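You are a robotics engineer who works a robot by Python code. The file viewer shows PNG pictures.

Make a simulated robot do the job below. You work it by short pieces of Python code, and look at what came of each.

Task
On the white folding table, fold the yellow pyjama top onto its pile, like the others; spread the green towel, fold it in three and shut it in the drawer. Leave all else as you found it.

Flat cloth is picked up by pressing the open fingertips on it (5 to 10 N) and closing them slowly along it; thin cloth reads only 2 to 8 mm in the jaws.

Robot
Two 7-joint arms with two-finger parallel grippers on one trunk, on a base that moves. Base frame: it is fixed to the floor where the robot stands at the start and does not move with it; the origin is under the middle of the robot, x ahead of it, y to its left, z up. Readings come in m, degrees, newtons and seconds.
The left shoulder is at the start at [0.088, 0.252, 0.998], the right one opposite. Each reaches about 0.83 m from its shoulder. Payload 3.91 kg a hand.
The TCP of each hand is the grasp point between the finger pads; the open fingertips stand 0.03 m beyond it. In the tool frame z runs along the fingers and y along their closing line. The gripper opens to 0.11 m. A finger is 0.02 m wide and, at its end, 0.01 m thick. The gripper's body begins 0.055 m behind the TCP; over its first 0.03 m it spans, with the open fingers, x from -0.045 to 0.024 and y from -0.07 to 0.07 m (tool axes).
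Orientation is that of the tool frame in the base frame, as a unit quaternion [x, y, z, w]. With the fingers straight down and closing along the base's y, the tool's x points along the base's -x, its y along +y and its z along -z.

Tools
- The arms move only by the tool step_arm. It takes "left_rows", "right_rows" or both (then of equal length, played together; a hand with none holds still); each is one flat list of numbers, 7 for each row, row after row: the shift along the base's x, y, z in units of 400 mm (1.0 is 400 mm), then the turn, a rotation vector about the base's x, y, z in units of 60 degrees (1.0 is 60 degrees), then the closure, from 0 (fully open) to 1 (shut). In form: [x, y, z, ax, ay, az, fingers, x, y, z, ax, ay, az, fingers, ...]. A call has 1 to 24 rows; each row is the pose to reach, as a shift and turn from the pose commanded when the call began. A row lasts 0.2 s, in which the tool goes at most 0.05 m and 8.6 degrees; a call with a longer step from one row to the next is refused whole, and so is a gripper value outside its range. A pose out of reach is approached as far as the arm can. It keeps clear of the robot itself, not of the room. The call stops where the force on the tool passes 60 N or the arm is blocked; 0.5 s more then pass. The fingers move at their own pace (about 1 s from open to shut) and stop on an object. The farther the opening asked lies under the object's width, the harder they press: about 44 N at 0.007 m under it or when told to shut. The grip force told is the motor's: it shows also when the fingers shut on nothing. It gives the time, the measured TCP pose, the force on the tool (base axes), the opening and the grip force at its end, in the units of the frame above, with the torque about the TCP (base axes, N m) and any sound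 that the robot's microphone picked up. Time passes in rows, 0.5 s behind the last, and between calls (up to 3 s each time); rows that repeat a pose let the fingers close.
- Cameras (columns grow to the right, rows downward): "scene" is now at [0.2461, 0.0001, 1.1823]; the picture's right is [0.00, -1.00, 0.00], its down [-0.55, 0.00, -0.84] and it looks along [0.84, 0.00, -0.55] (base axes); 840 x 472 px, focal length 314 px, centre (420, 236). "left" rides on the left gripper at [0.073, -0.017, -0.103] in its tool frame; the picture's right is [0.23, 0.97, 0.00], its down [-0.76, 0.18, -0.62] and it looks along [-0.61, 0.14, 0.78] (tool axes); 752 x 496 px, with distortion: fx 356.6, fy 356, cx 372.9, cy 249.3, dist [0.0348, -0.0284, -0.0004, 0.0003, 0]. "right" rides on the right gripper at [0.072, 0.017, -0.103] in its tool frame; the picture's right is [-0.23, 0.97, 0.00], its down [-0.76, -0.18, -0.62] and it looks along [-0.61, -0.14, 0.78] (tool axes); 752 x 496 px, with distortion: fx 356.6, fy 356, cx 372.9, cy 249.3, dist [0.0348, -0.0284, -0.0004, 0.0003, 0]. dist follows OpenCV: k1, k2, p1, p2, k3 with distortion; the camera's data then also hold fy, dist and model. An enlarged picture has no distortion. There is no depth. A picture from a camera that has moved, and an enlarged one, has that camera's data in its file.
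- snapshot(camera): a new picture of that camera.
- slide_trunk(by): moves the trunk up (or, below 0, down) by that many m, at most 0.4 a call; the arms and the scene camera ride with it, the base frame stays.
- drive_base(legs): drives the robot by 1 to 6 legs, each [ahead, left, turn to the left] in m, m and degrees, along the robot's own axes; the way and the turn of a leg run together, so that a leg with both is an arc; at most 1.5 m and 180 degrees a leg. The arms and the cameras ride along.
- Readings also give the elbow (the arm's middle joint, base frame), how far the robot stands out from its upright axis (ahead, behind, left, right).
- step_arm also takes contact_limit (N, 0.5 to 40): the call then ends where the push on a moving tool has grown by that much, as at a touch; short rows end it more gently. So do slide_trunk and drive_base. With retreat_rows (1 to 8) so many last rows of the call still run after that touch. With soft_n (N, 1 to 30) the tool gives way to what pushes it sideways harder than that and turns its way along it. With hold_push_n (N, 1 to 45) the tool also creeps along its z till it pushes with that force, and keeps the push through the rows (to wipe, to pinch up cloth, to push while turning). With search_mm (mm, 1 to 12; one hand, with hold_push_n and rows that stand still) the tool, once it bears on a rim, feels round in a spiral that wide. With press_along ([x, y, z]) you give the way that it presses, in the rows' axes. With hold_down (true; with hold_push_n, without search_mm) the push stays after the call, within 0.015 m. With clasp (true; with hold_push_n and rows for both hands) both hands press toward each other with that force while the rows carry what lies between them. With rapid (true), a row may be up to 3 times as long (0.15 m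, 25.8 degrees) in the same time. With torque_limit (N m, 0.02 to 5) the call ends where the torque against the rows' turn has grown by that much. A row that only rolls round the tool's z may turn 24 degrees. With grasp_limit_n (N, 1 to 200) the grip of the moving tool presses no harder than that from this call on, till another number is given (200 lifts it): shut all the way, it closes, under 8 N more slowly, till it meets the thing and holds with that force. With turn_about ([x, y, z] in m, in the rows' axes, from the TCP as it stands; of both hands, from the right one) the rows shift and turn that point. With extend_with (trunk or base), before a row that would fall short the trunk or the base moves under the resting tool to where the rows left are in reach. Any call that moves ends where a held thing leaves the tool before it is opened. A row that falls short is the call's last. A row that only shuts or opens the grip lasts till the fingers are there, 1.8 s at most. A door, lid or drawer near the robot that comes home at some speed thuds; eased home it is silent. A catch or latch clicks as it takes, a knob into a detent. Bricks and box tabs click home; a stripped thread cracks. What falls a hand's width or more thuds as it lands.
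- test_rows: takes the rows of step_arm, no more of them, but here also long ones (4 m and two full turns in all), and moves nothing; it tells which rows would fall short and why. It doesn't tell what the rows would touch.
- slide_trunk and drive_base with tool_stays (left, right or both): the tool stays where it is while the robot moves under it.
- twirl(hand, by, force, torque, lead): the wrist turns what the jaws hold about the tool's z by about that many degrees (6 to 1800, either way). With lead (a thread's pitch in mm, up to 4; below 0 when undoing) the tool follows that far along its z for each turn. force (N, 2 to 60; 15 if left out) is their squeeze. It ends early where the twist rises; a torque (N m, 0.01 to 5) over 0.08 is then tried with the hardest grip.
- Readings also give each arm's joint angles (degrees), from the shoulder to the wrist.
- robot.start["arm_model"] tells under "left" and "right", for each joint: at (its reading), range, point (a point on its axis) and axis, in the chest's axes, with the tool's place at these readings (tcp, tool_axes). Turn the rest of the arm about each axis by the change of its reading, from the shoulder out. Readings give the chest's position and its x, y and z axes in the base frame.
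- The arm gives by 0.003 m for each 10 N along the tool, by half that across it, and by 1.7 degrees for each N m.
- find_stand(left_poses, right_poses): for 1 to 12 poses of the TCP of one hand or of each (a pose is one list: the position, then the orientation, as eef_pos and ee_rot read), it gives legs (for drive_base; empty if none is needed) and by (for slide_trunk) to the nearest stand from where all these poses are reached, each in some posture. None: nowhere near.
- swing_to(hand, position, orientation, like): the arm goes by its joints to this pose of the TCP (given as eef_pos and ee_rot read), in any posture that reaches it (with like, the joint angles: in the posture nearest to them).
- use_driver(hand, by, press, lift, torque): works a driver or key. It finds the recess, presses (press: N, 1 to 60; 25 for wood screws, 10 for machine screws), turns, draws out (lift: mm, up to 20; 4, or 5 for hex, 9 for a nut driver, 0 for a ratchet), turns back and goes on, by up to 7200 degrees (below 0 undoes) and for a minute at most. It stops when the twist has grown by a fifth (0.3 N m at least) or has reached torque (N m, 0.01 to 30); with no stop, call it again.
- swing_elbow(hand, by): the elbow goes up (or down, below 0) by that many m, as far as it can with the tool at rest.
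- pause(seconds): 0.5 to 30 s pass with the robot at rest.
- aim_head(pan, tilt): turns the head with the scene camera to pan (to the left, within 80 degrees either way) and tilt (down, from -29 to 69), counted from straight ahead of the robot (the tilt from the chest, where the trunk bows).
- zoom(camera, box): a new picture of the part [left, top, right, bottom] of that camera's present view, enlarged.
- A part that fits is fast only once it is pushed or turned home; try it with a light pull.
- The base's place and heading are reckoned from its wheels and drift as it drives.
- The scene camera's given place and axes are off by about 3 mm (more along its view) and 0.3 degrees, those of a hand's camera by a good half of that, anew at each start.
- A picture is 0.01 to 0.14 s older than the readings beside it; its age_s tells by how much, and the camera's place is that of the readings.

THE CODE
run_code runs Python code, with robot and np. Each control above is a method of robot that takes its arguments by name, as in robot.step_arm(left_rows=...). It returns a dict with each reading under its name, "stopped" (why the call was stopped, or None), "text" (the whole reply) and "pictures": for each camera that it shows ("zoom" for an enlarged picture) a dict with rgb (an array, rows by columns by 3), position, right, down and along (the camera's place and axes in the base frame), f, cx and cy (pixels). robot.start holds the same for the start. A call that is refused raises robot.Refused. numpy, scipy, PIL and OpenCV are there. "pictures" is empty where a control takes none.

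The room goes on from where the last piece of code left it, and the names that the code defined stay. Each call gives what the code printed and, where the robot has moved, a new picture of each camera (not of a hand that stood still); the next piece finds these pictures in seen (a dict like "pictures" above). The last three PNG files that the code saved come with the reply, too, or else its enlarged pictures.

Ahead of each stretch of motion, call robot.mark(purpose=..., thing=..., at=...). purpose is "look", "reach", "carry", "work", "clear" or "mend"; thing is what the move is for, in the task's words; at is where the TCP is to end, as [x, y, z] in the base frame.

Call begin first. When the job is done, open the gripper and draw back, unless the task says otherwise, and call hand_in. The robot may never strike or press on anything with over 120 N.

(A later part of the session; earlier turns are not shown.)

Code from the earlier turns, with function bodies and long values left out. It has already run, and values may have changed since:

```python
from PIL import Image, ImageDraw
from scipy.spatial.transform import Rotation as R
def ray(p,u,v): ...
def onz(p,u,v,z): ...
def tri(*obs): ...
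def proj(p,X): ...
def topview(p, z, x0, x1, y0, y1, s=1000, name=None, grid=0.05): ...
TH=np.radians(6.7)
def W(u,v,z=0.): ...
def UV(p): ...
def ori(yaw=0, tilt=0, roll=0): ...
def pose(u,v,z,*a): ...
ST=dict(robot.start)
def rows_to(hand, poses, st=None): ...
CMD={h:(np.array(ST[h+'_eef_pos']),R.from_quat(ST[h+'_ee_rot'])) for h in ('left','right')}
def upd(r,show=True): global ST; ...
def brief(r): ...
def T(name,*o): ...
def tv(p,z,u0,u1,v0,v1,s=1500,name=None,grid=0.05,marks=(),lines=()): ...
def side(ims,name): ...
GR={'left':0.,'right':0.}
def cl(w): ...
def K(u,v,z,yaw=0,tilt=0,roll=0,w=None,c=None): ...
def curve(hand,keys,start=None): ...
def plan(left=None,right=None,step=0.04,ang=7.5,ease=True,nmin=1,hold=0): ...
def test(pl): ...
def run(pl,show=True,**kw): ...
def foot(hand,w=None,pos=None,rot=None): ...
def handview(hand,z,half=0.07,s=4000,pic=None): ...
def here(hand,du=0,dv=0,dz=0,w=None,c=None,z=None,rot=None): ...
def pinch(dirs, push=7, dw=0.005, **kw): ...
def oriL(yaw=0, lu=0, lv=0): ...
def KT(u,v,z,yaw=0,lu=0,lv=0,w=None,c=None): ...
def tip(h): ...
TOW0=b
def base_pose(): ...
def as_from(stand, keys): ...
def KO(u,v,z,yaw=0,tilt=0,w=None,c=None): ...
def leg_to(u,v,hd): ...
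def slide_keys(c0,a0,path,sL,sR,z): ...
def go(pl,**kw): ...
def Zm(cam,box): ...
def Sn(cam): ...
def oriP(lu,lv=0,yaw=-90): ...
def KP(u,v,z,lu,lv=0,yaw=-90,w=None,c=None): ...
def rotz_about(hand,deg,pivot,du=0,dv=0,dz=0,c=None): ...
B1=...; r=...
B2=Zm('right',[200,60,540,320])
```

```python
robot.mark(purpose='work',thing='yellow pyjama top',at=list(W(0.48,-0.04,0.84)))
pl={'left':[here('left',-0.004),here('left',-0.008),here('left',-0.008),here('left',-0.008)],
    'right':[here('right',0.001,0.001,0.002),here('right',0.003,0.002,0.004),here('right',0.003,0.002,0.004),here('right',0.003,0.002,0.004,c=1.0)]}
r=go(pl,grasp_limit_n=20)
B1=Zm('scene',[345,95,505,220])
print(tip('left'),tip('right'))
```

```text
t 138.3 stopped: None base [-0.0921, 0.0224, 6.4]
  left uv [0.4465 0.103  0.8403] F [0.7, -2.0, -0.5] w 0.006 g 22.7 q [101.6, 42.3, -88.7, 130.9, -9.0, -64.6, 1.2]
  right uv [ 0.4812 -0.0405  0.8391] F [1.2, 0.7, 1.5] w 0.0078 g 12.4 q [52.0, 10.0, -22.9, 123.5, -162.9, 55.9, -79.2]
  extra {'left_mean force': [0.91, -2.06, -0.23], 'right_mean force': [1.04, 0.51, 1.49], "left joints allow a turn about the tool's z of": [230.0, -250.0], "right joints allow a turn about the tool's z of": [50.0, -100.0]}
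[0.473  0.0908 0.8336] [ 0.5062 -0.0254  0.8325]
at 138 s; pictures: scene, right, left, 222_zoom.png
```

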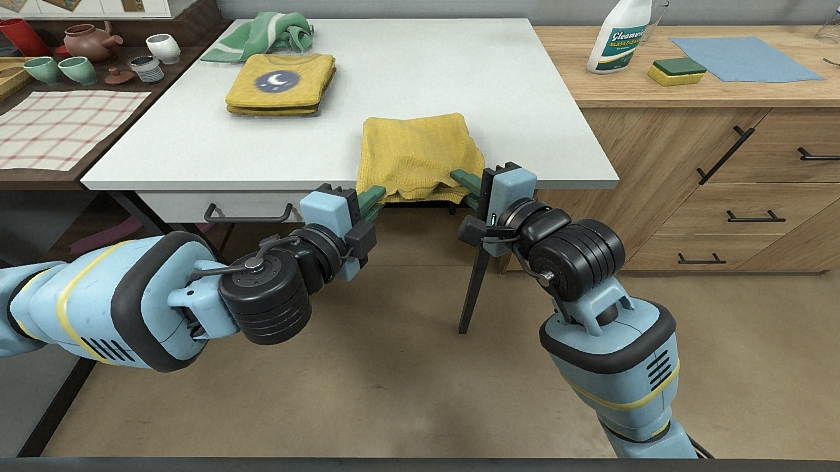

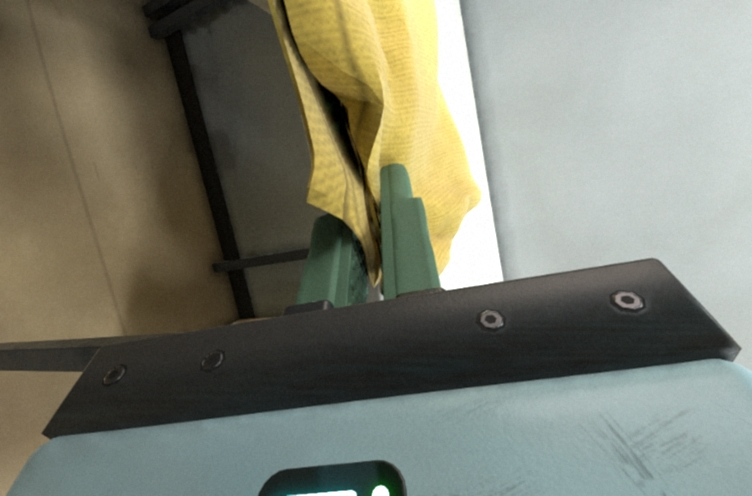

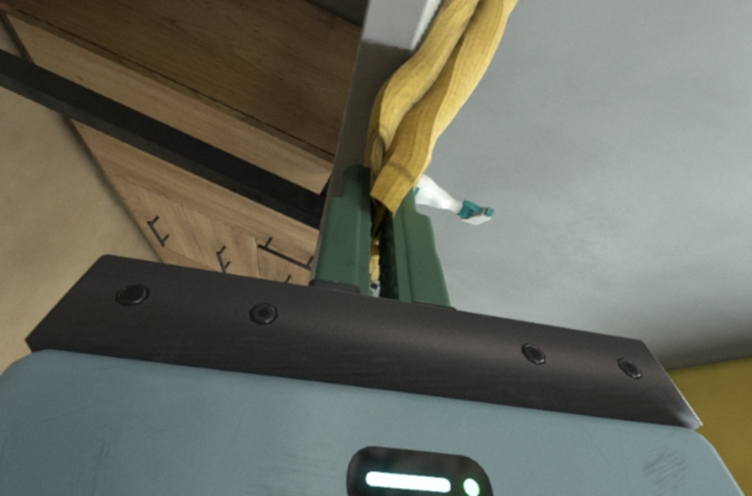

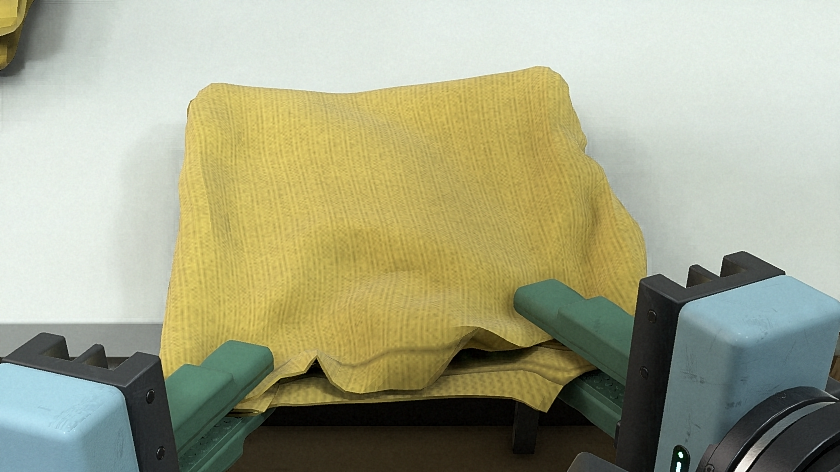

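```python
O0=W(0.475,0.036,0.833);H0={h:CMD[h] for h in('left','right')}
def form(u,v,z,pitch,yaw=0,c=None):
    # pitch: degrees by which the fingers have been tipped down since the grasp
    Zr=R.from_euler('z',TH)
    Q=R.from_euler('z',yaw,degrees=True)*Zr*R.from_euler('y',pitch,degrees=True)*Zr.inv()
    return {h:(W(u,v,z)+Q.apply(H0[h][0]-O0),Q*H0[h][1],c) for h in H0}
def fplan(keys,**kw):
    F=[form(*k) for k in keys];return plan(left=[f['left'] for f in F],right=[f['right'] for f in F],**kw)
robot.mark(purpose='carry',thing='yellow pyjama top',at=list(W(0.53,0.10,1.11)))
pl=fplan([(0.478,0.036,0.875,10),(0.505,0.036,0.98,36),(0.545,0.036,1.085,58)],step=0.025,ang=6)
r=go(pl)
if r:print(UV(np.array(ST['right_elbow'])),UV(np.array(ST['left_elbow'])))
```

```text
t 141.7 stopped: None base [-0.0921, 0.0224, 6.4]
  left uv [0.5364 0.1024 1.1124] F [-0.5, -1.4, -0.4] w 0.006 g 22.0 q [144.0, 19.5, -68.5, 66.9, 97.9, -91.9, -38.7]
  right uv [ 0.5535 -0.0402  1.0831] F [0.3, -0.2, 0.6] w 0.007 g 19.4 q [125.3, 10.9, -36.5, 66.9, -106.9, 104.4, -45.6]
  extra {"left joints allow a turn about the tool's z of": [130.0, -210.0], "right joints allow a turn about the tool's z of": [220.0, -120.0]}
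[ 0.3264 -0.2651  1.0228] [0.3021 0.3693 1.113 ]
at 142 s; pictures: scene, right, left
```

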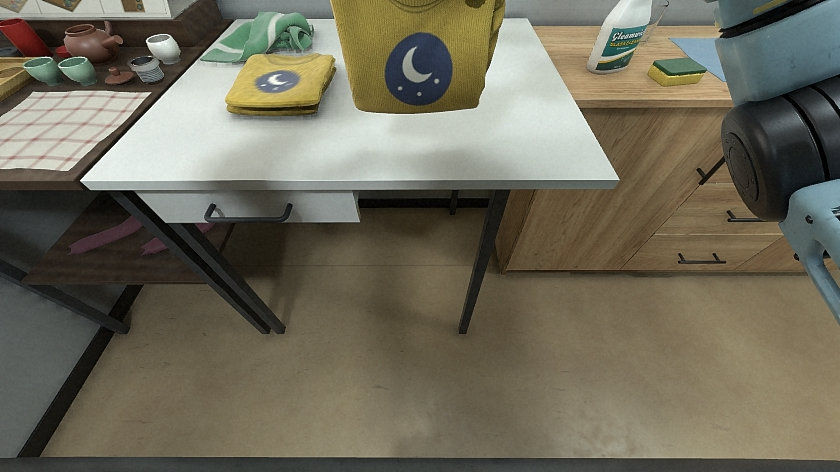

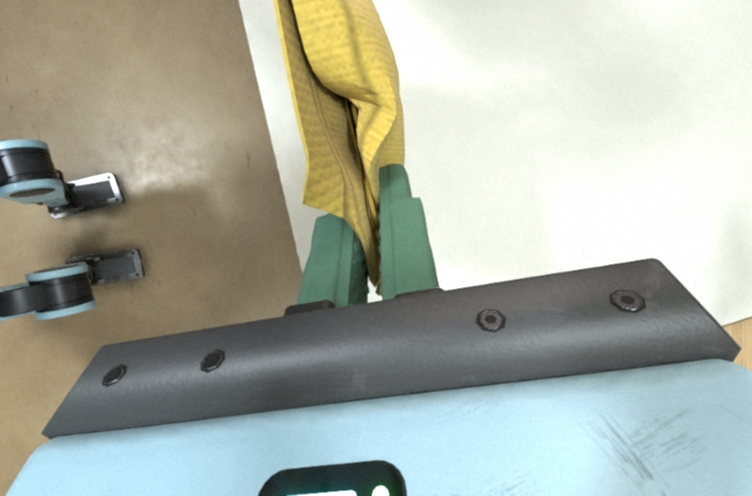

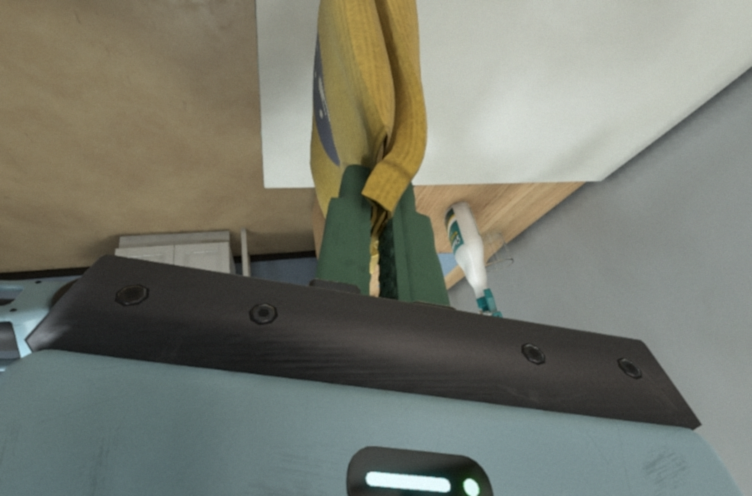

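```python
for su in(0.22,0.25,0.28):
    stand=(su,0.31,0)
    F=[form(*k) for k in [(0.69,0.31,1.085,62),(0.70,0.31,1.05,75),(0.79,0.31,0.99,95),(0.862,0.31,0.90,115),(0.89,0.31,0.96,95)]]
    print(su,test(plan(left=as_from(stand,[f['left'] for f in F]),right=as_from(stand,[f['right'] for f in F]))))
S=seen['scene']
print('legs',[UV(onz(S,*p,0)) for p in((463,333),(280,333),(262,333),(122,333))])
print('front of dark table',[UV(onz(S,*p,0.80)) for p in((0,181),(80,181))])
```

```text
0.22 (19, 'left hand would fall short: row 14, 15, 16, 17, 18, 19 (row 14: joint 6 at its end (1 is at the shoulder); short by 0.031 m and 4.0 degrees; no clear posture reaches the last pose from here; it does with the base 0.1 m ahead and 0.0 to the left; it does with the tool turned by [8.0, -27.0, 11.0] degrees about the base axes; with extend_with the robot looks for a place from which the rows are in reach)\nright hand would fall short: row 15, 16, 17, 18, 19 (row 15: joint 6 at its end (1 is at the shoulder); short by 0.018 m and 5.0 degrees; no clear posture reaches the last pose from here; it does with the base 0.1 m ahead and 0.0 to the left; it does with the tool turned by [18.0, -17.0, -17.0] degrees about the base axes; with extend_with the robot looks for a place from which the rows are in reach)')
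0.25 (21, "left hand would fall short: row 6, 7, 16, 17, 18, 19, 20, 21 (row 6: the arm would meet the robot's body; short by 0.009 m and 0.0 degrees; no clear posture reaches the last pose from here; it does with the base 0.1 m ahead and 0.0 to the left; it does with the tool turned by [8.0, -27.0, 11.0] degrees about the base axes; with extend_with the robot looks for a place from which the rows are in reach)")
0.28 (22, "left hand would fall short: row 5, 6, 7, 8, 9 (row 5: the arm would meet the robot's body; short by 0.01 m and 0.0 degrees; another posture of the arm reaches the last pose; with extend_with the robot looks for a place from which the rows are in reach)")
legs [array([ 0.5824, -0.1306,  0.    ]), array([0.5857, 0.5592, 0.    ]), array([0.586 , 0.6271, 0.    ]), array([0.5885, 1.1549, 0.    ])]
front of dark table [array([0.5421, 0.7362, 0.8   ]), array([0.5415, 0.6019, 0.8   ])]
at 143 s; pictures: scene
```

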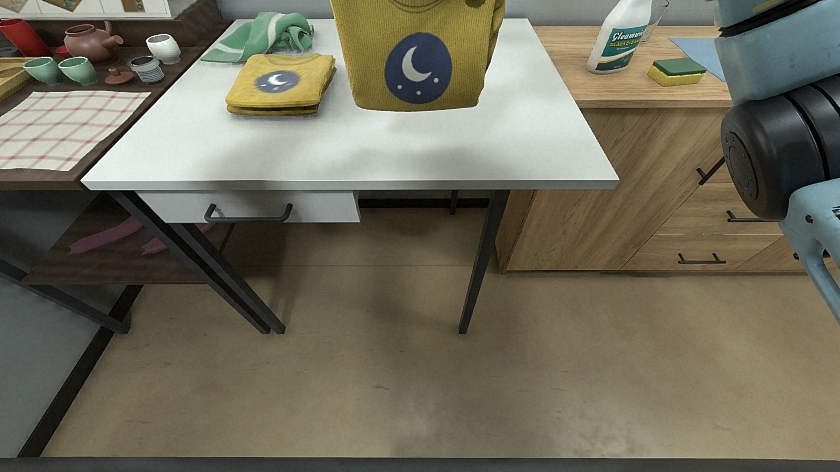

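```python
for su,p0,p1 in((0.24,72,102),(0.25,75,105),(0.26,75,108),(0.23,70,100)):
    stand=(su,0.31,0)
    F=[form(*k) for k in [(0.70,0.31,1.075,p0),(0.705,0.31,1.05,78),(0.79,0.31,0.99,92),(0.862,0.31,0.90,p1),(0.88,0.31,0.96,90)]]
    print(su,test(plan(left=as_from(stand,[f['left'] for f in F]),right=as_from(stand,[f['right'] for f in F]))))
```

```text
0.24 (17, 'every row is in reach')
0.25 (19, 'every row is in reach')
0.26 (20, 'every row is in reach')
0.23 (17, 'every row is in reach')
at 143 s; pictures: scene
```

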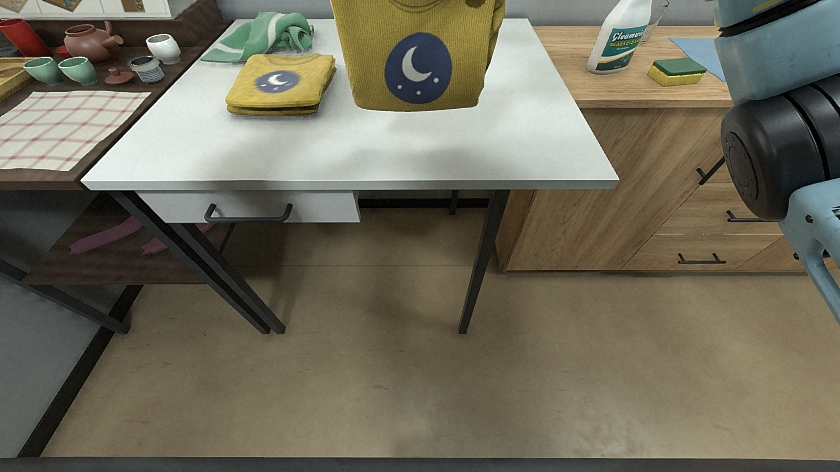

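```python
robot.mark(purpose='carry',thing='yellow pyjama top',at=list(W(0.695,0.375,1.11)))
r=go(fplan([(0.36,0.036,1.085,75)],step=0.035))
print(UV(np.array(ST['right_elbow'])),UV(np.array(ST['left_elbow'])))
if r and ST['right_elbow'][2]>0.95 and ST['left_elbow'][2]>1.0:
    r=upd(robot.drive_base(legs=[leg_to(0.25,0.308,0)]));print(UV(base_pose()[0]))
```

```text
t 144.6 stopped: None base [-0.0921, 0.0224, 6.4]
  left uv [0.3592 0.1041 1.1151] F [-0.4, -1.5, -0.5] w 0.006 g 22.1 q [144.8, 29.3, -62.9, 96.7, 118.0, -98.6, -8.3]
  right uv [ 0.3669 -0.0412  1.0808] F [0.3, 0.2, 0.6] w 0.007 g 19.2 q [130.3, 28.9, -50.6, 101.7, -69.5, 99.6, -8.1]
  extra {"left joints allow a turn about the tool's z of": [170.0, -190.0], "right joints allow a turn about the tool's z of": [190.0, -160.0]}
[ 0.2962 -0.36    1.0441] [0.2816 0.4241 1.113 ]
t 147.9 stopped: None base [0.2105, 0.3261, 6.9]
  left uv [0.6972 0.3723 1.1143] F [0.2, -1.5, -0.3] w 0.006 g 22.0 q [144.8, 29.2, -62.9, 96.8, 117.9, -98.6, -8.3]
  right uv [0.7058 0.2279 1.0805] F [0.4, -0.2, 0.6] w 0.007 g 18.5 q [130.2, 28.9, -50.6, 101.7, -69.5, 99.5, -8.1]
[0.2471 0.2993 0.    ]
at 148 s; pictures: scene, right, left
```

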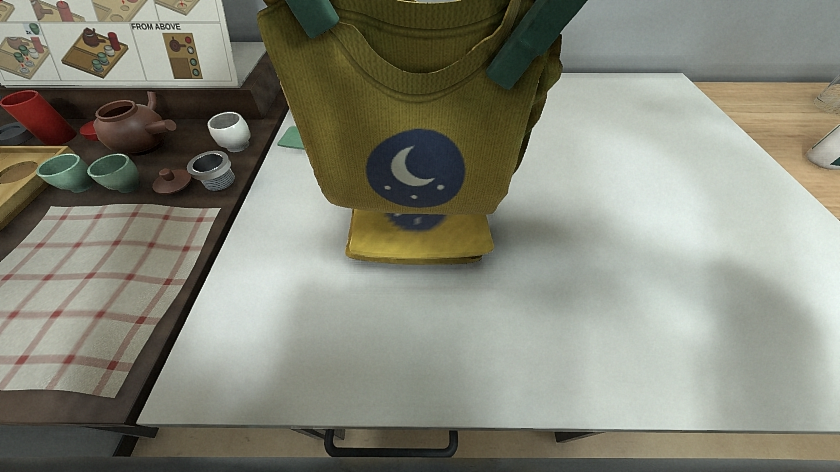

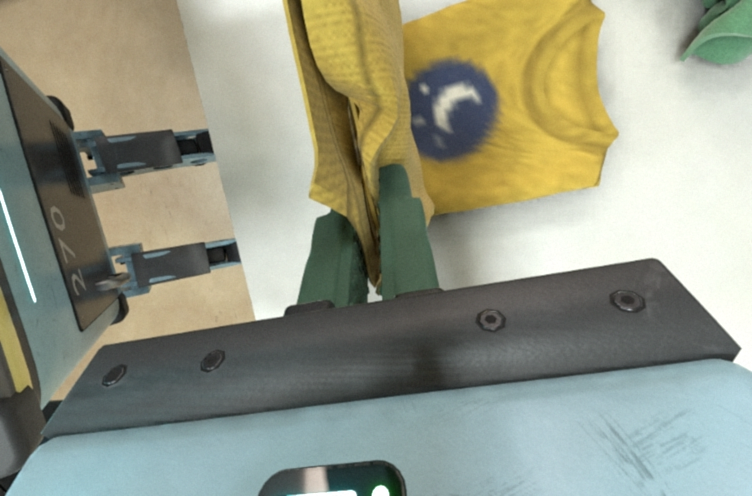

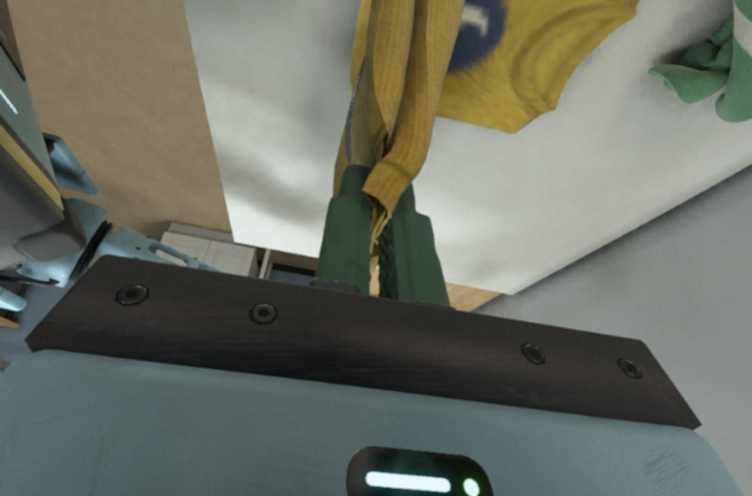

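```python
S=seen['scene']
side([tv(S,0.863,0.62,0.96,0.16,0.46,1500),tv(seen['right'],0.861,0.62,0.96,0.16,0.46,1500),tv(seen['left'],0.861,0.62,0.96,0.16,0.46,1500)],'m.png')
def onu(p,a,b,u):
    o,d=ray(p,a,b);o=UV(o);d=UV(d);return o+d*(u-o[0])/d[0]
for n,p,u in(('botL',(328,203),0.69),('botM',(420,213),0.685),('botR',(497,210),0.69),('midL',(292,115),0.695),('midR',(533,120),0.695),('topL',(258,13),0.70),('topR',(562,45),0.70),('print',(415,167),0.685)):
    print(n,onu(S,*p,u))
print(tip('left'),tip('right'))
B1=Zm('scene',[230,0,610,280])
```

```text
botL [0.69   0.3893 0.94  ]
botM [0.685  0.3009 0.9315]
botR [0.69   0.2252 0.9306]
midL [0.695  0.3966 1.0289]
midR [0.695  0.2154 1.0251]
topL [0.7    0.3979 1.0923]
topR [0.7    0.2099 1.0751]
print [0.685  0.305  0.9881]
[0.6978 0.3601 1.0869] [0.7057 0.243  1.0546]
at 149 s; pictures: m.png
```

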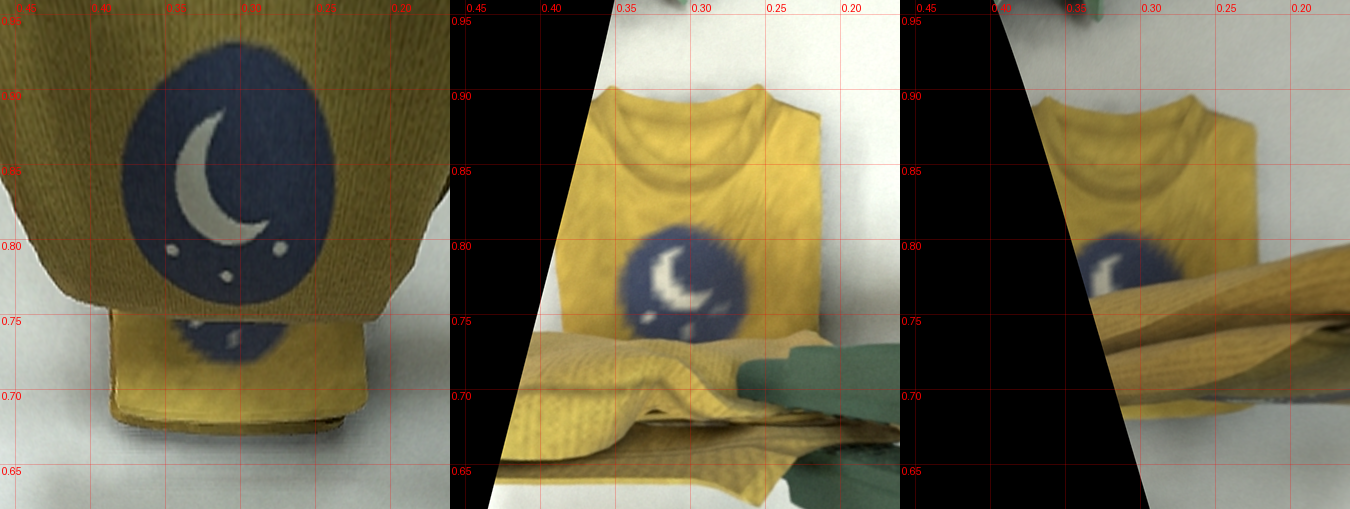

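```python
O1=UV(W(0.698,0.300,1.085));T1={h:tip(h)-O1 for h in('left','right')};R1={h:CMD[h][1] for h in T1}
print(T1)
def form2(u,v,z,body,hand,c=None):
    Zr=R.from_euler('z',TH);out={}
    for h in T1:
        t=np.array([u,v,z])+R.from_euler('y',body,degrees=True).apply(T1[h])
        r=Zr*R.from_euler('y',hand,degrees=True)*Zr.inv()*R1[h]
        out[h]=(W(*t)-r.apply([0,0,0.03]),r,c)
    return out
def fplan2(keys,**kw):
    F=[form2(*k) for k in keys];return plan(left=[f['left'] for f in F],right=[f['right'] for f in F],**kw)
robot.mark(purpose='carry',thing='yellow pyjama top',at=list(W(0.87,0.375,0.912)))
pl=fplan2([(0.693,0.302,1.05,0,0),(0.72,0.302,1.028,10,7),(0.78,0.302,0.995,32,18),(0.832,0.302,0.942,58,27),(0.857,0.302,0.894,80,30)],step=0.018,ang=5)
r=go(pl)
print(tip('left'),tip('right'))
B1=Zm('scene',[290,90,560,280])
```

```text
{'left': array([-0.0002,  0.0601,  0.0019]), 'right': array([ 0.0077, -0.057 , -0.0304])}
t 153.6 stopped: None base [0.2107, 0.3263, 6.9]
  left uv [0.8714 0.3747 0.9186] F [-0.6, -2.0, -0.1] w 0.006 g 21.8 q [127.6, 5.1, -72.7, 31.4, 112.6, -111.7, -46.3]
  right uv [0.841  0.2295 0.9051] F [-0.3, 0.3, 4.5] w 0.0073 g 20.5 q [118.9, 15.8, -64.4, 54.9, -66.2, 104.9, -34.9]
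  extra {"left joints allow a turn about the tool's z of": [120.0, -220.0], "right joints allow a turn about the tool's z of": [220.0, -140.0]}
[0.8581 0.3625 0.8946] [0.828  0.2447 0.8827]
at 154 s; pictures: scene, right, left, 243_zoom.png
```

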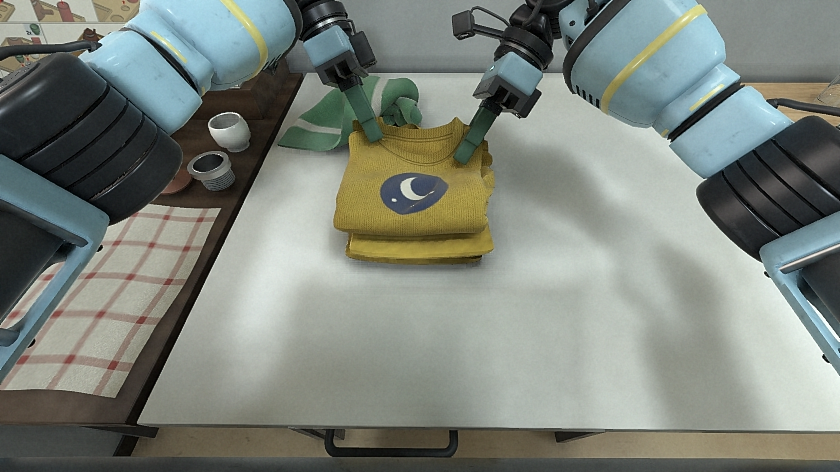

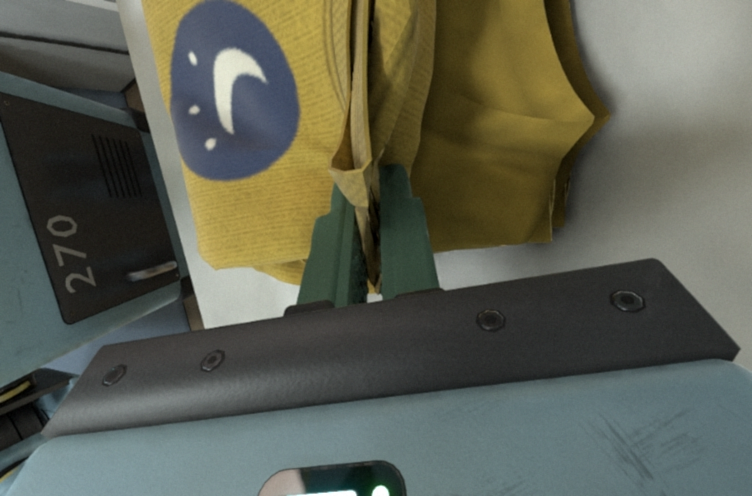

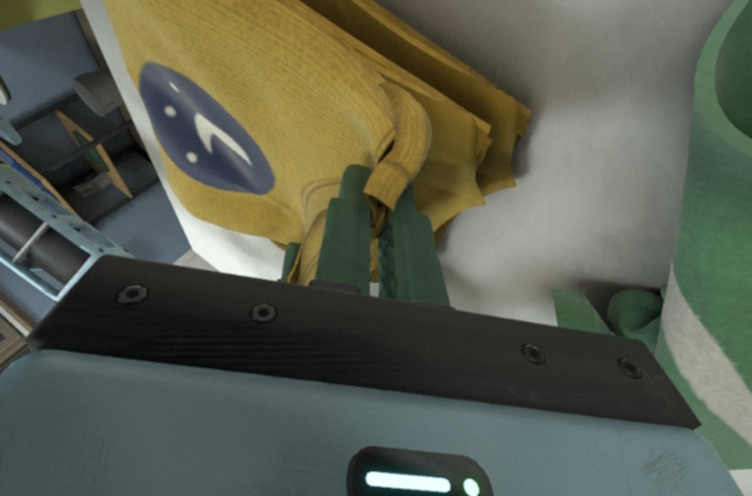

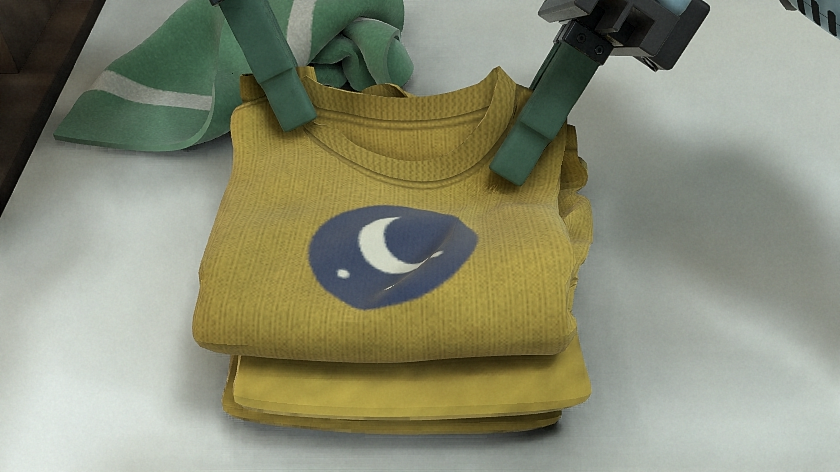

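```python
T('fold R',(B1,565,345),(seen['right'],203,262))
T('star L',(B1,343,273),(seen['right'],193,58),(seen['left'],169,112))
T('moon tip',(B1,402,218),(seen['right'],267,82),(seen['left'],252,167))
T('collar R',(B1,500,67),(seen['right'],332,170))
for z in(0.875,0.885,0.895): print(z,[UV(onz(B1,*p,z))[:2] for p in((195,340),(380,361),(565,350))])
print('pile',[UV(onz(B1,*p,0.858))[:2] for p in((238,408),(400,419),(588,402))])
```

```text
fold R [0.6974 0.2276 0.893 ] [0.0041, 0.0041]
star L [0.741  0.3285 0.8976] [0.0046, 0.0034, 0.0061]
moon tip [0.784  0.3042 0.8878] [0.001, 0.0013, 0.0015]
collar R [0.8538 0.2518 0.9315] [0.0012, 0.0012]
0.875 [array([0.7141, 0.4015]), array([0.7018, 0.3138]), array([0.7086, 0.2275])]
0.885 [array([0.7058, 0.3979]), array([0.6939, 0.3133]), array([0.7005, 0.2301])]
0.895 [array([0.6975, 0.3943]), array([0.6861, 0.3129]), array([0.6924, 0.2327])]
pile [array([0.687 , 0.3803]), array([0.681 , 0.3045]), array([0.6909, 0.2162])]
at 154 s; pictures: none, as the robot has not moved
```

```python
robot.mark(purpose='carry',thing='yellow pyjama top',at=list(W(0.875,0.372,0.918)))
r=go(plan(left=[here('left',0.002,-0.003,-0.002)],right=[here('right',0.007,-0.004,0.008)],step=0.005,ease=False),show=False)
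robot.mark(purpose='clear',thing='yellow pyjama top',at=list(W(0.89,0.375,0.99)))
def KR(h,u,v,z,hand,w=None):
    Zr=R.from_euler('z',TH);r=Zr*R.from_euler('y',hand,degrees=True)*Zr.inv()*R1[h]
    return (W(u,v,z)-r.apply([0,0,0.03]),r,None if w is None else cl(w))
first={h:[here(h,dz=0.003,w=0.02)] for h in('left','right')}
GR['left']=GR['right']=cl(0.02)
pl=plan(left=[KR('left',0.872,0.359,0.899,22,0.032),KR('left',0.895,0.359,0.895,12),KR('left',0.908,0.359,0.897,6),KR('left',0.90,0.36,0.965,-6)],
        right=[KR('right',0.85,0.242,0.899,22,0.032),KR('right',0.885,0.245,0.895,12),KR('right',0.908,0.247,0.897,6),KR('right',0.90,0.235,0.965,-6)],step=0.018,ang=6)
pl={h:first[h]+pl[h] for h in pl}
r=go(pl,grasp_limit_n=200)
B1=Zm('scene',[290,90,560,280])
```

```text
t 157.4 stopped: None base [0.2106, 0.3263, 6.9]
  left uv [0.8958 0.3719 0.9927] F [-0.1, -1.3, 0.0] w 0.032 g 0.1 q [135.8, 19.6, -75.9, 64.7, 102.4, -87.3, -41.4]
  right uv [0.8974 0.2198 0.9916] F [0.0, -0.7, 1.3] w 0.0312 g 0.1 q [128.6, 20.9, -63.8, 65.4, -81.5, 90.2, -44.8]
  extra {"left joints allow a turn about the tool's z of": [130.0, -220.0], "right joints allow a turn about the tool's z of": [220.0, -120.0]}
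at 157 s; pictures: scene, right, left, 249_zoom.png
```

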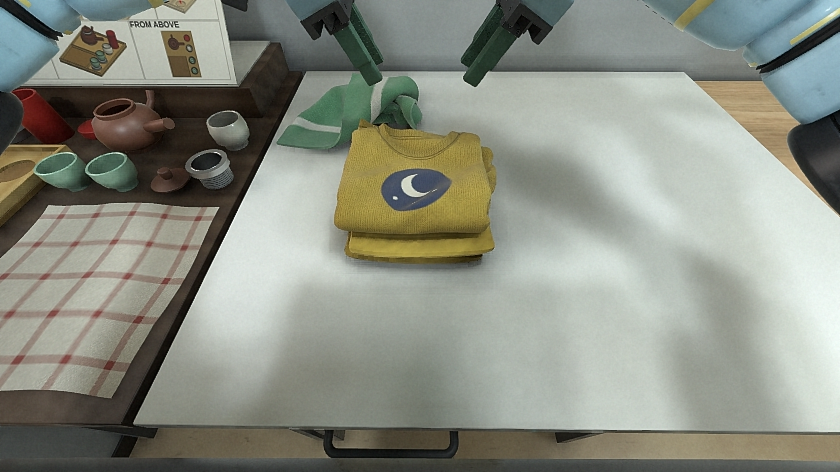

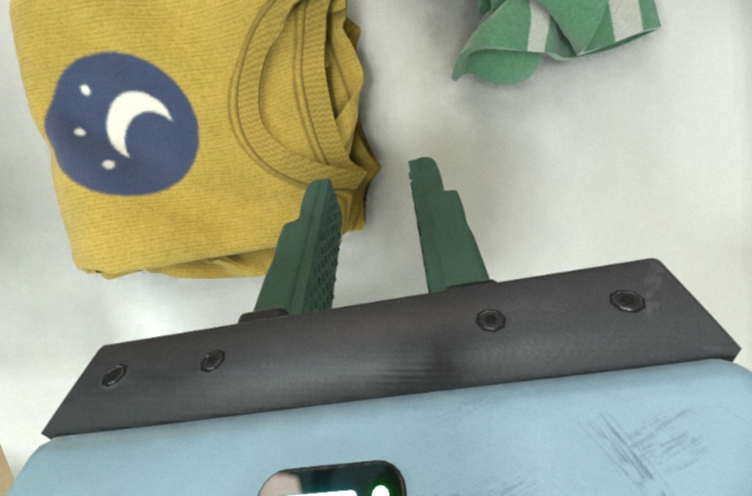

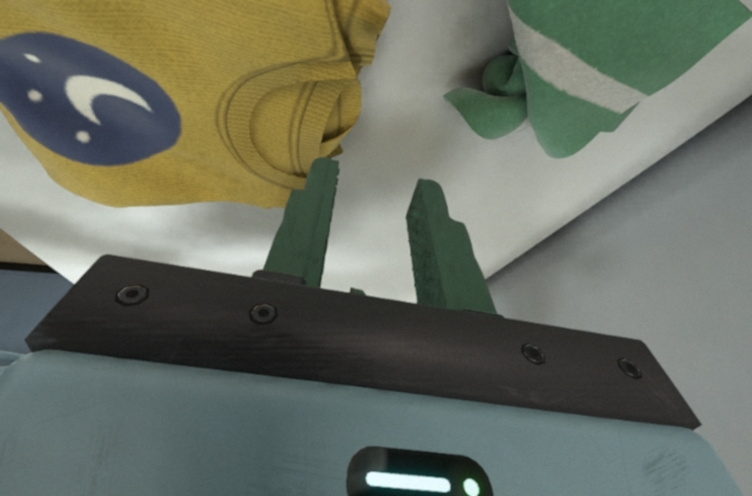

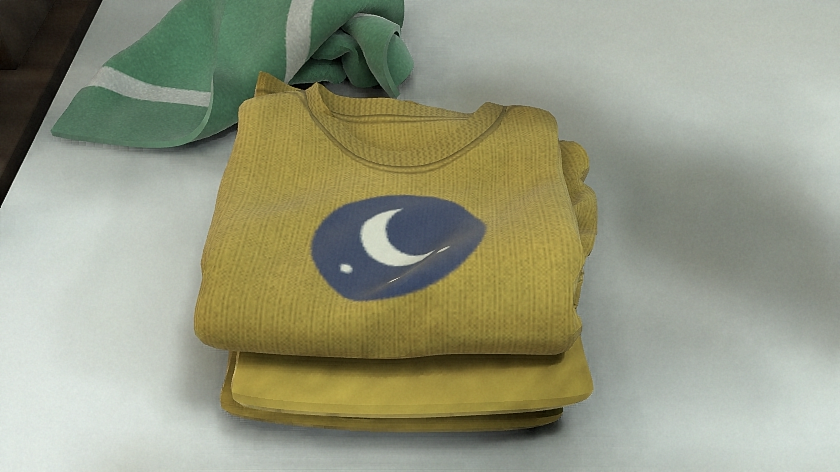

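```python
Sr,Sl=seen['right'],seen['left']
T('star L',(B1,346,268),(Sr,85,90),(Sl,33,58))
T('star M',(B1,394,281),(Sr,79,132),(Sl,35,96))
T('star R',(B1,443,249),(Sr,109,164),(Sl,83,137))
T('moon tip',(B1,402,209),(Sr,174,121),(Sl,152,113))
T('collar R',(B1,490,103),(Sr,366,178))
T('fold R',(B1,570,345),(Sr,78,268))
side([tv(B1,0.886,0.64,0.96,0.16,0.46,1600),tv(Sr,0.884,0.64,0.96,0.16,0.46,1600),tv(Sl,0.884,0.64,0.96,0.16,0.46,1600)],'m.png')
TW=Zm('scene',[265,55,445,165]);Image.fromarray(TW['rgb']).save('tw.png')
P4=dict(seen)
```

```text
star L [0.7407 0.3303 0.8919] [0.0012, 0.0013, 0.0017]
star M [0.7311 0.307  0.8935] [0.0011, 0.0016, 0.0015]
star R [0.7468 0.2842 0.8983] [0.0014, 0.0019, 0.002]
moon tip [0.7864 0.3035 0.8889] [0.0011, 0.0022, 0.0022]
collar R [0.8982 0.249  0.8771] [0.0023, 0.0023]
fold R [0.7005 0.2266 0.8861] [0.0021, 0.0021]
at 157 s; pictures: m.png, tw.png
```

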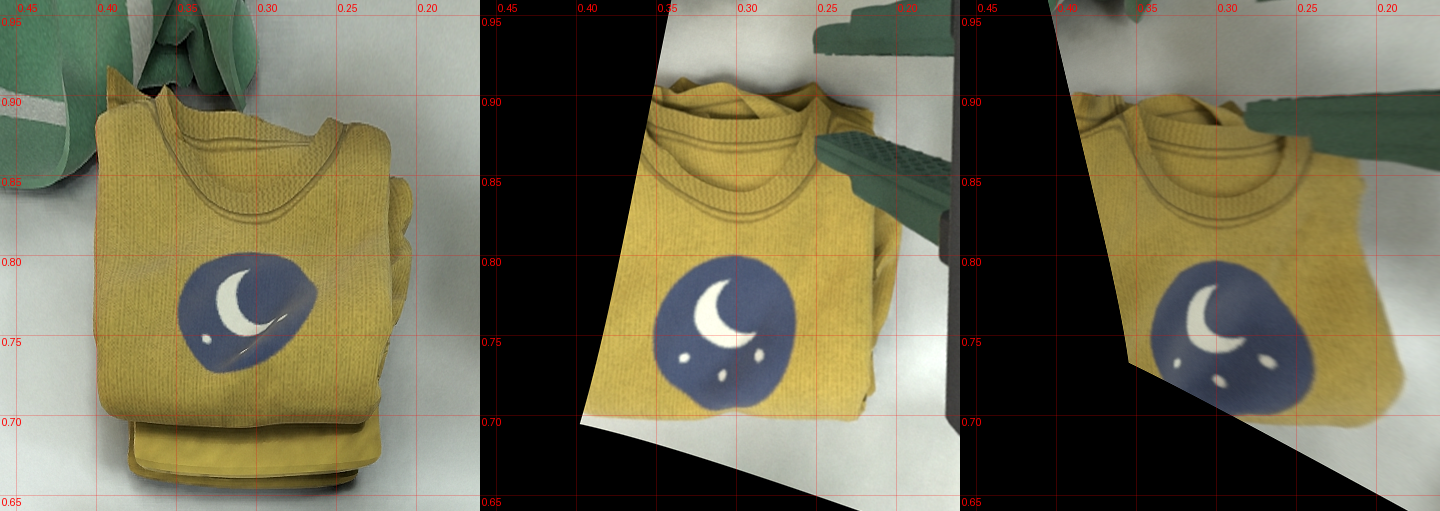

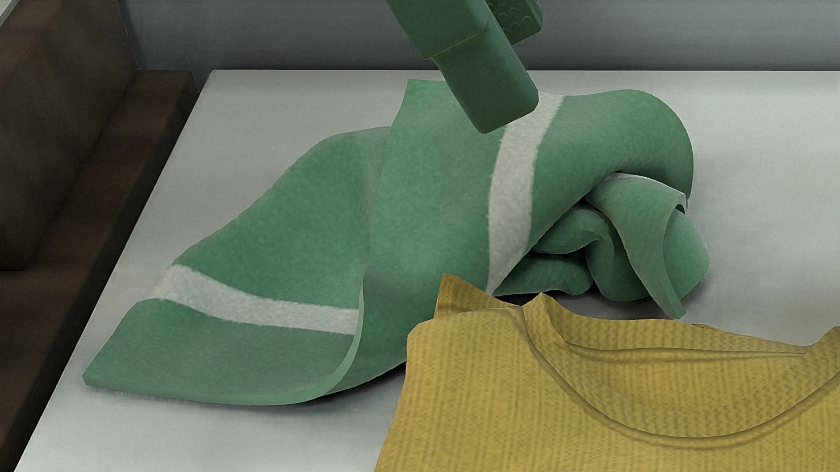

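```python
TL=Zm('left',[420,0,752,220]);TR=Zm('right',[430,0,700,130])
```

```text
at 157 s; pictures: 252_zoom.png, 253_zoom.png
```

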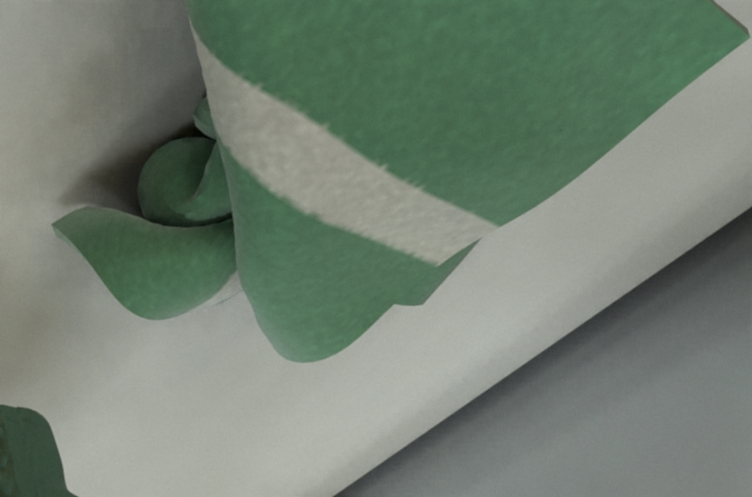

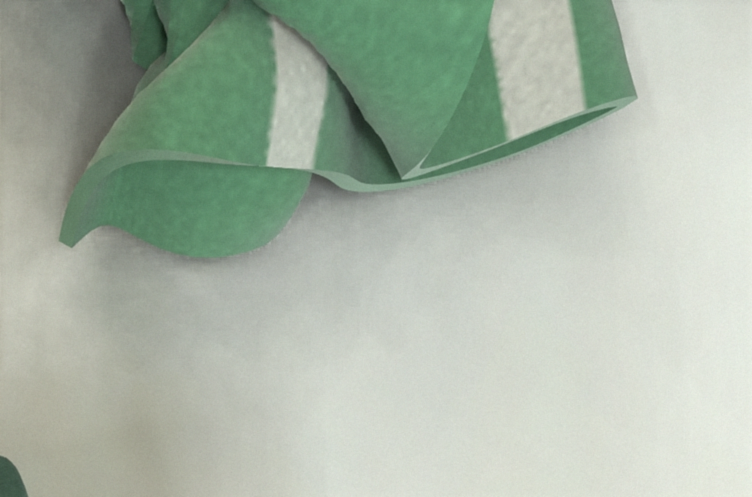

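```python
T('B',(TW,408,80),(TL,749,37))
T('B',(TW,408,80),(TL,749,37),(TOW0,408,86))
T('B',(TW,408,80),(TOW0,408,86))
T('A',(TW,83,376),(TOW0,82,345))
T('C',(TW,682,317),(TL,52,228),(TR,66,243))
T('stripe end a',(TW,566,96),(TL,440,266))
T('stripe end b',(TW,540,93),(TL,497,226))
T('stripe end a',(TW,566,96),(TOW0,540,98))
T('stripeA end',(TW,175,264),(TOW0,195,249))
T('stripe fold',(TW,358,310),(TOW0,300,279))
T('stripe low',(TW,490,290),(TOW0,440,289))
T('fold near',(TW,305,403),(TOW0,265,364))
print([UV(onz(TW,*p,0.825)) for p in((212,70),(15,470))])
side([tv(TW,0.85,0.88,1.25,0.26,0.62,1800),tv(TOW0,0.85,0.88,1.25,0.26,0.62,1800)],'m.png')
```

```text
B [1.0712 0.427  0.8834] [0.0002, 0.0002]
B [1.0654 0.4276 0.8864] [0.002, 0.0014, 0.0018]
B [1.0579 0.424  0.8891] [0.0005, 0.0005]
A [0.9293 0.5436 0.8341] [0.0007, 0.0007]
C [0.9727 0.3083 0.8326] [0.0008, 0.0033, 0.0029]
stripe end a [1.0615 0.3588 0.8812] [0.0003, 0.0003]
stripe end b [1.0697 0.3711 0.8779] [0.001, 0.001]
stripe end a [1.0478 0.3573 0.8877] [0.0002, 0.0002]
stripeA end [0.9883 0.518  0.8463] [0.0009, 0.0009]
stripe fold [0.937  0.4316 0.8602] [0.0007, 0.0007]
stripe low [0.9523 0.3835 0.8523] [0.0051, 0.0051]
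fold near [0.9148 0.454  0.8332] [0.0, 0.0]
[array([1.2099, 0.5589, 0.825 ]), array([0.8845, 0.5599, 0.825 ])]
at 157 s; pictures: m.png
```

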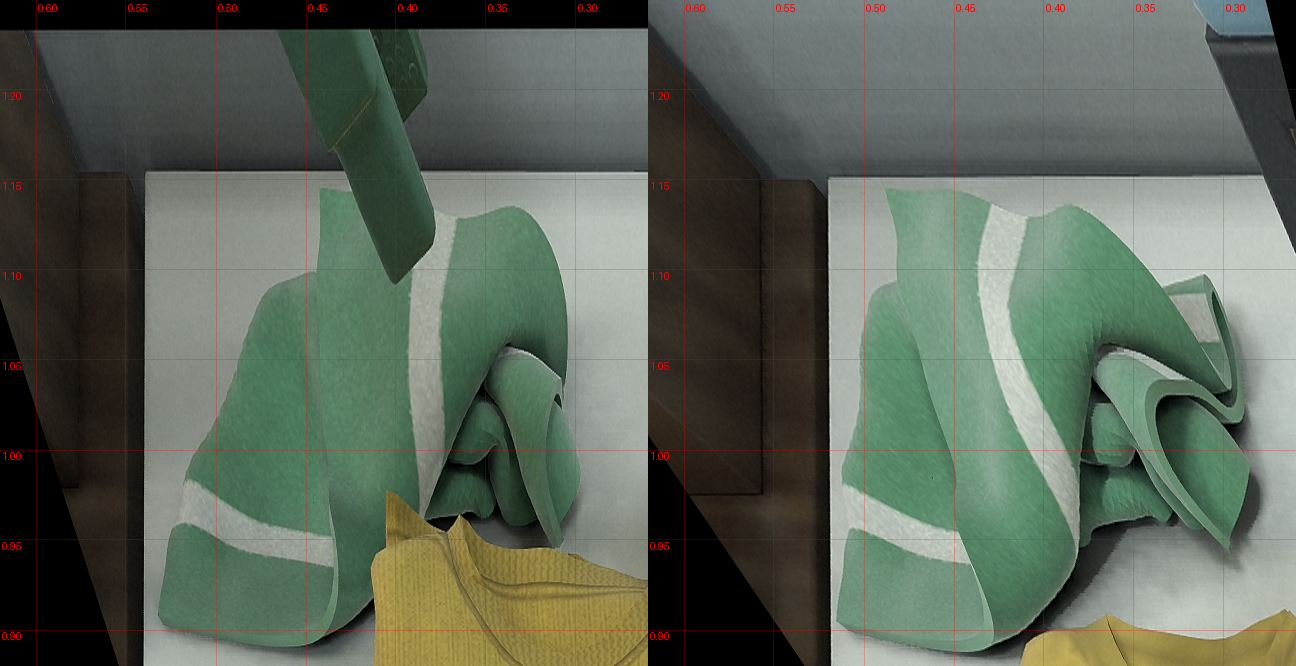

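```python
robot.mark(purpose='reach',thing='green towel',at=list(W(0.947,0.511,0.89)))
pl=plan(left=[KO(0.925,0.48,0.94,-135,-5,w=0.042),KO(0.948,0.509,0.865,-152,-10)],
        right=[KP(0.80,0.12,0.99,15,25,w=0.05),KP(0.72,0.06,1.0,25,20)],step=0.04)
r=go(pl)
```

```text
t 160.3 stopped: None base [0.2107, 0.3263, 6.9]
  left uv [0.9441 0.507  0.8939] F [-0.4, -0.7, 0.5] w 0.0408 g 0.0 q [133.1, 21.6, -88.9, 57.8, 84.8, -92.7, -116.4]
  right uv [0.7083 0.0503 1.0244] F [-0.3, 0.3, 0.8] w 0.0491 g 0.0 q [126.7, 64.3, -53.2, 123.6, -79.4, 91.3, -32.2]
  extra {"left joints allow a turn about the tool's z of": [50.0, -290.0], "right joints allow a turn about the tool's z of": [200.0, -140.0]}
at 160 s; pictures: scene, right, left
```

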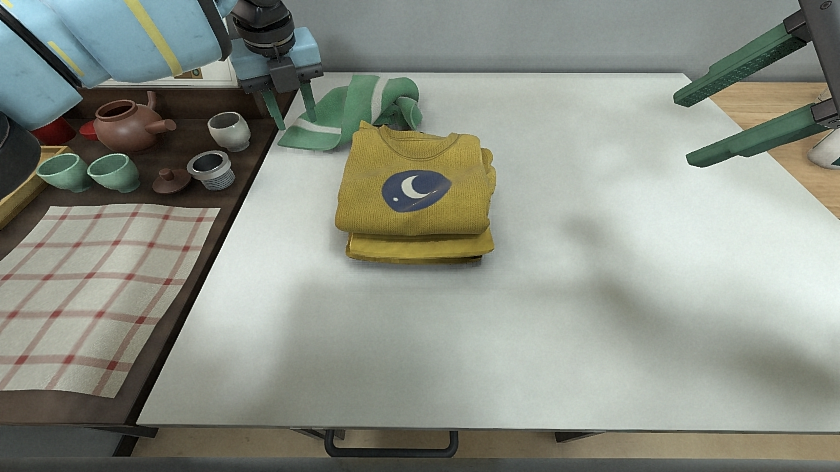

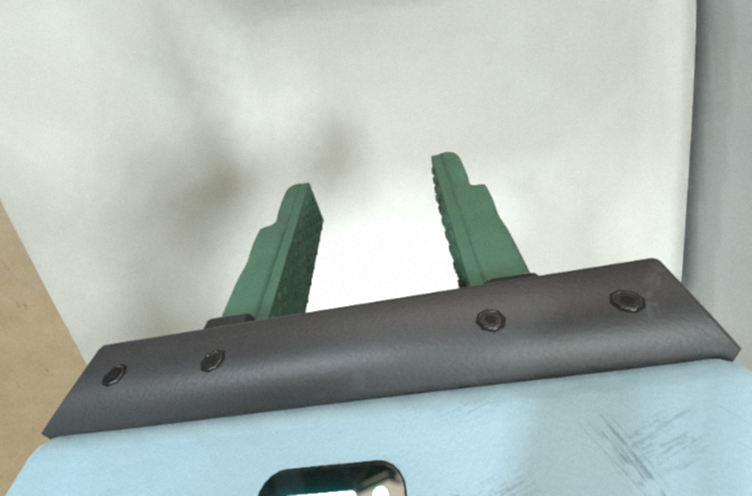

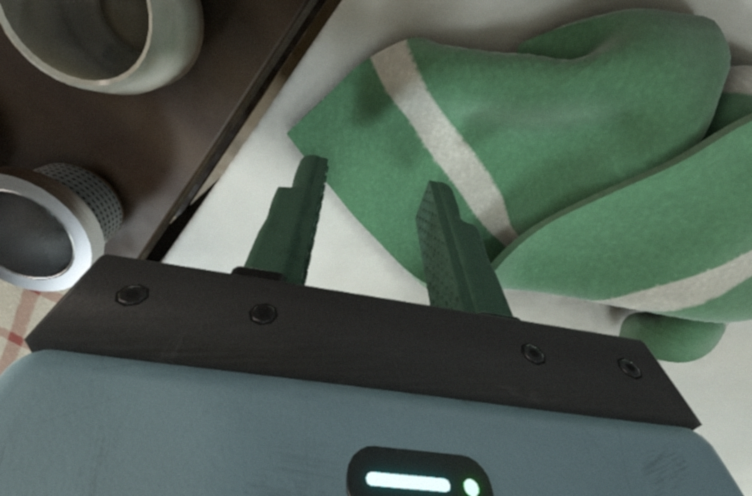

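```python
handview('left',0.830).save('hv.png')
T('A',(seen['left'],288,134),(TW,83,376))
T('stripe end',(seen['left'],406,40),(TW,175,264))
T('stripe end2',(seen['left'],371,57),(TW,148,298))
T('stripe in',(seen['left'],515,238),(TW,358,310))
```

```text
A [0.9362 0.549  0.8298] [0.0017, 0.0017]
stripe end [1.0022 0.5299 0.8369] [0.0057, 0.0057]
stripe end2 [0.9874 0.538  0.831 ] [0.0041, 0.0041]
stripe in [0.9693 0.4364 0.8428] [0.0054, 0.0054]
at 160 s; pictures: hv.png
```

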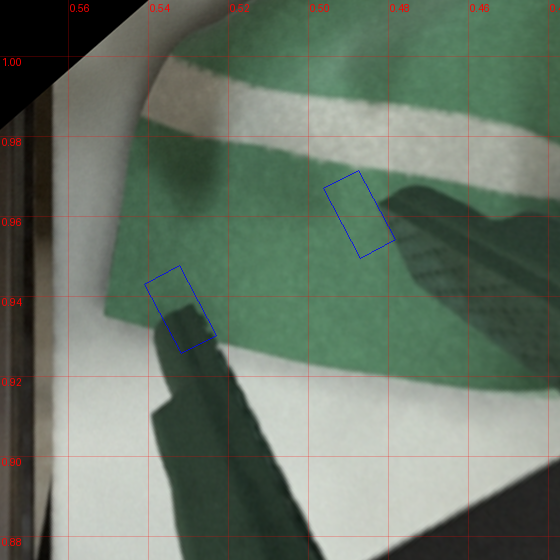

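```python
robot.mark(purpose='reach',thing='green towel',at=list(W(0.956,0.512,0.858)))
pl={'left':[here('left',0.007,0.003,-0.014),here('left',0.012,0.005,-0.027)]+[here('left',0.012,0.005,-0.031)]*4}
r=run(pl,hold_push_n=7,press_along=[0,0,-1])
if 3<r['left_wrist_force'][2]<13:
    robot.mark(purpose='work',thing='green towel',at=list(W(0.963,0.50,0.858)))
    r=pinch({'left':(0.012*0.47,-0.012*0.88)},push=7,dw=0.007,press_along=[0,0,-1])
print(tip('left'))
```

```text
t 161.6 stopped: None base [0.2107, 0.3263, 6.9]
  left uv [0.9559 0.5122 0.8611] F [-0.9, 0.8, 8.5] w 0.0408 g 0.0 q [129.8, 20.5, -88.8, 54.2, 82.8, -89.6, -118.6]
  right uv [0.7081 0.05   1.0244] F [0.4, 0.1, 0.8] w 0.0491 g 0.1 q [126.7, 64.2, -53.3, 123.5, -79.3, 91.3, -32.3]
  extra {'left_mean force': [-0.92, 0.8, 10.39], 'right_mean force': [0.18, -0.04, 0.87], "left joints allow a turn about the tool's z of": [50.0, -290.0]}
t 168.2 stopped: None base [0.2107, 0.3263, 6.9]
  left uv [0.9618 0.5021 0.8615] F [-1.1, 1.9, 7.9] w 0.0062 g 4.3 q [129.6, 18.1, -88.4, 51.0, 82.4, -89.5, -119.4]
  right uv [0.7081 0.05   1.0246] F [0.1, 0.0, 1.0] w 0.0491 g 0.1 q [126.7, 64.2, -53.3, 123.5, -79.3, 91.4, -32.3]
  extra {'left_mean force': [-0.74, 1.06, 6.36], 'right_mean force': [0.11, 0.02, 0.97], "left joints allow a turn about the tool's z of": [50.0, -290.0]}
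[0.9664 0.5045 0.832 ]
at 168 s; pictures: scene, left
```

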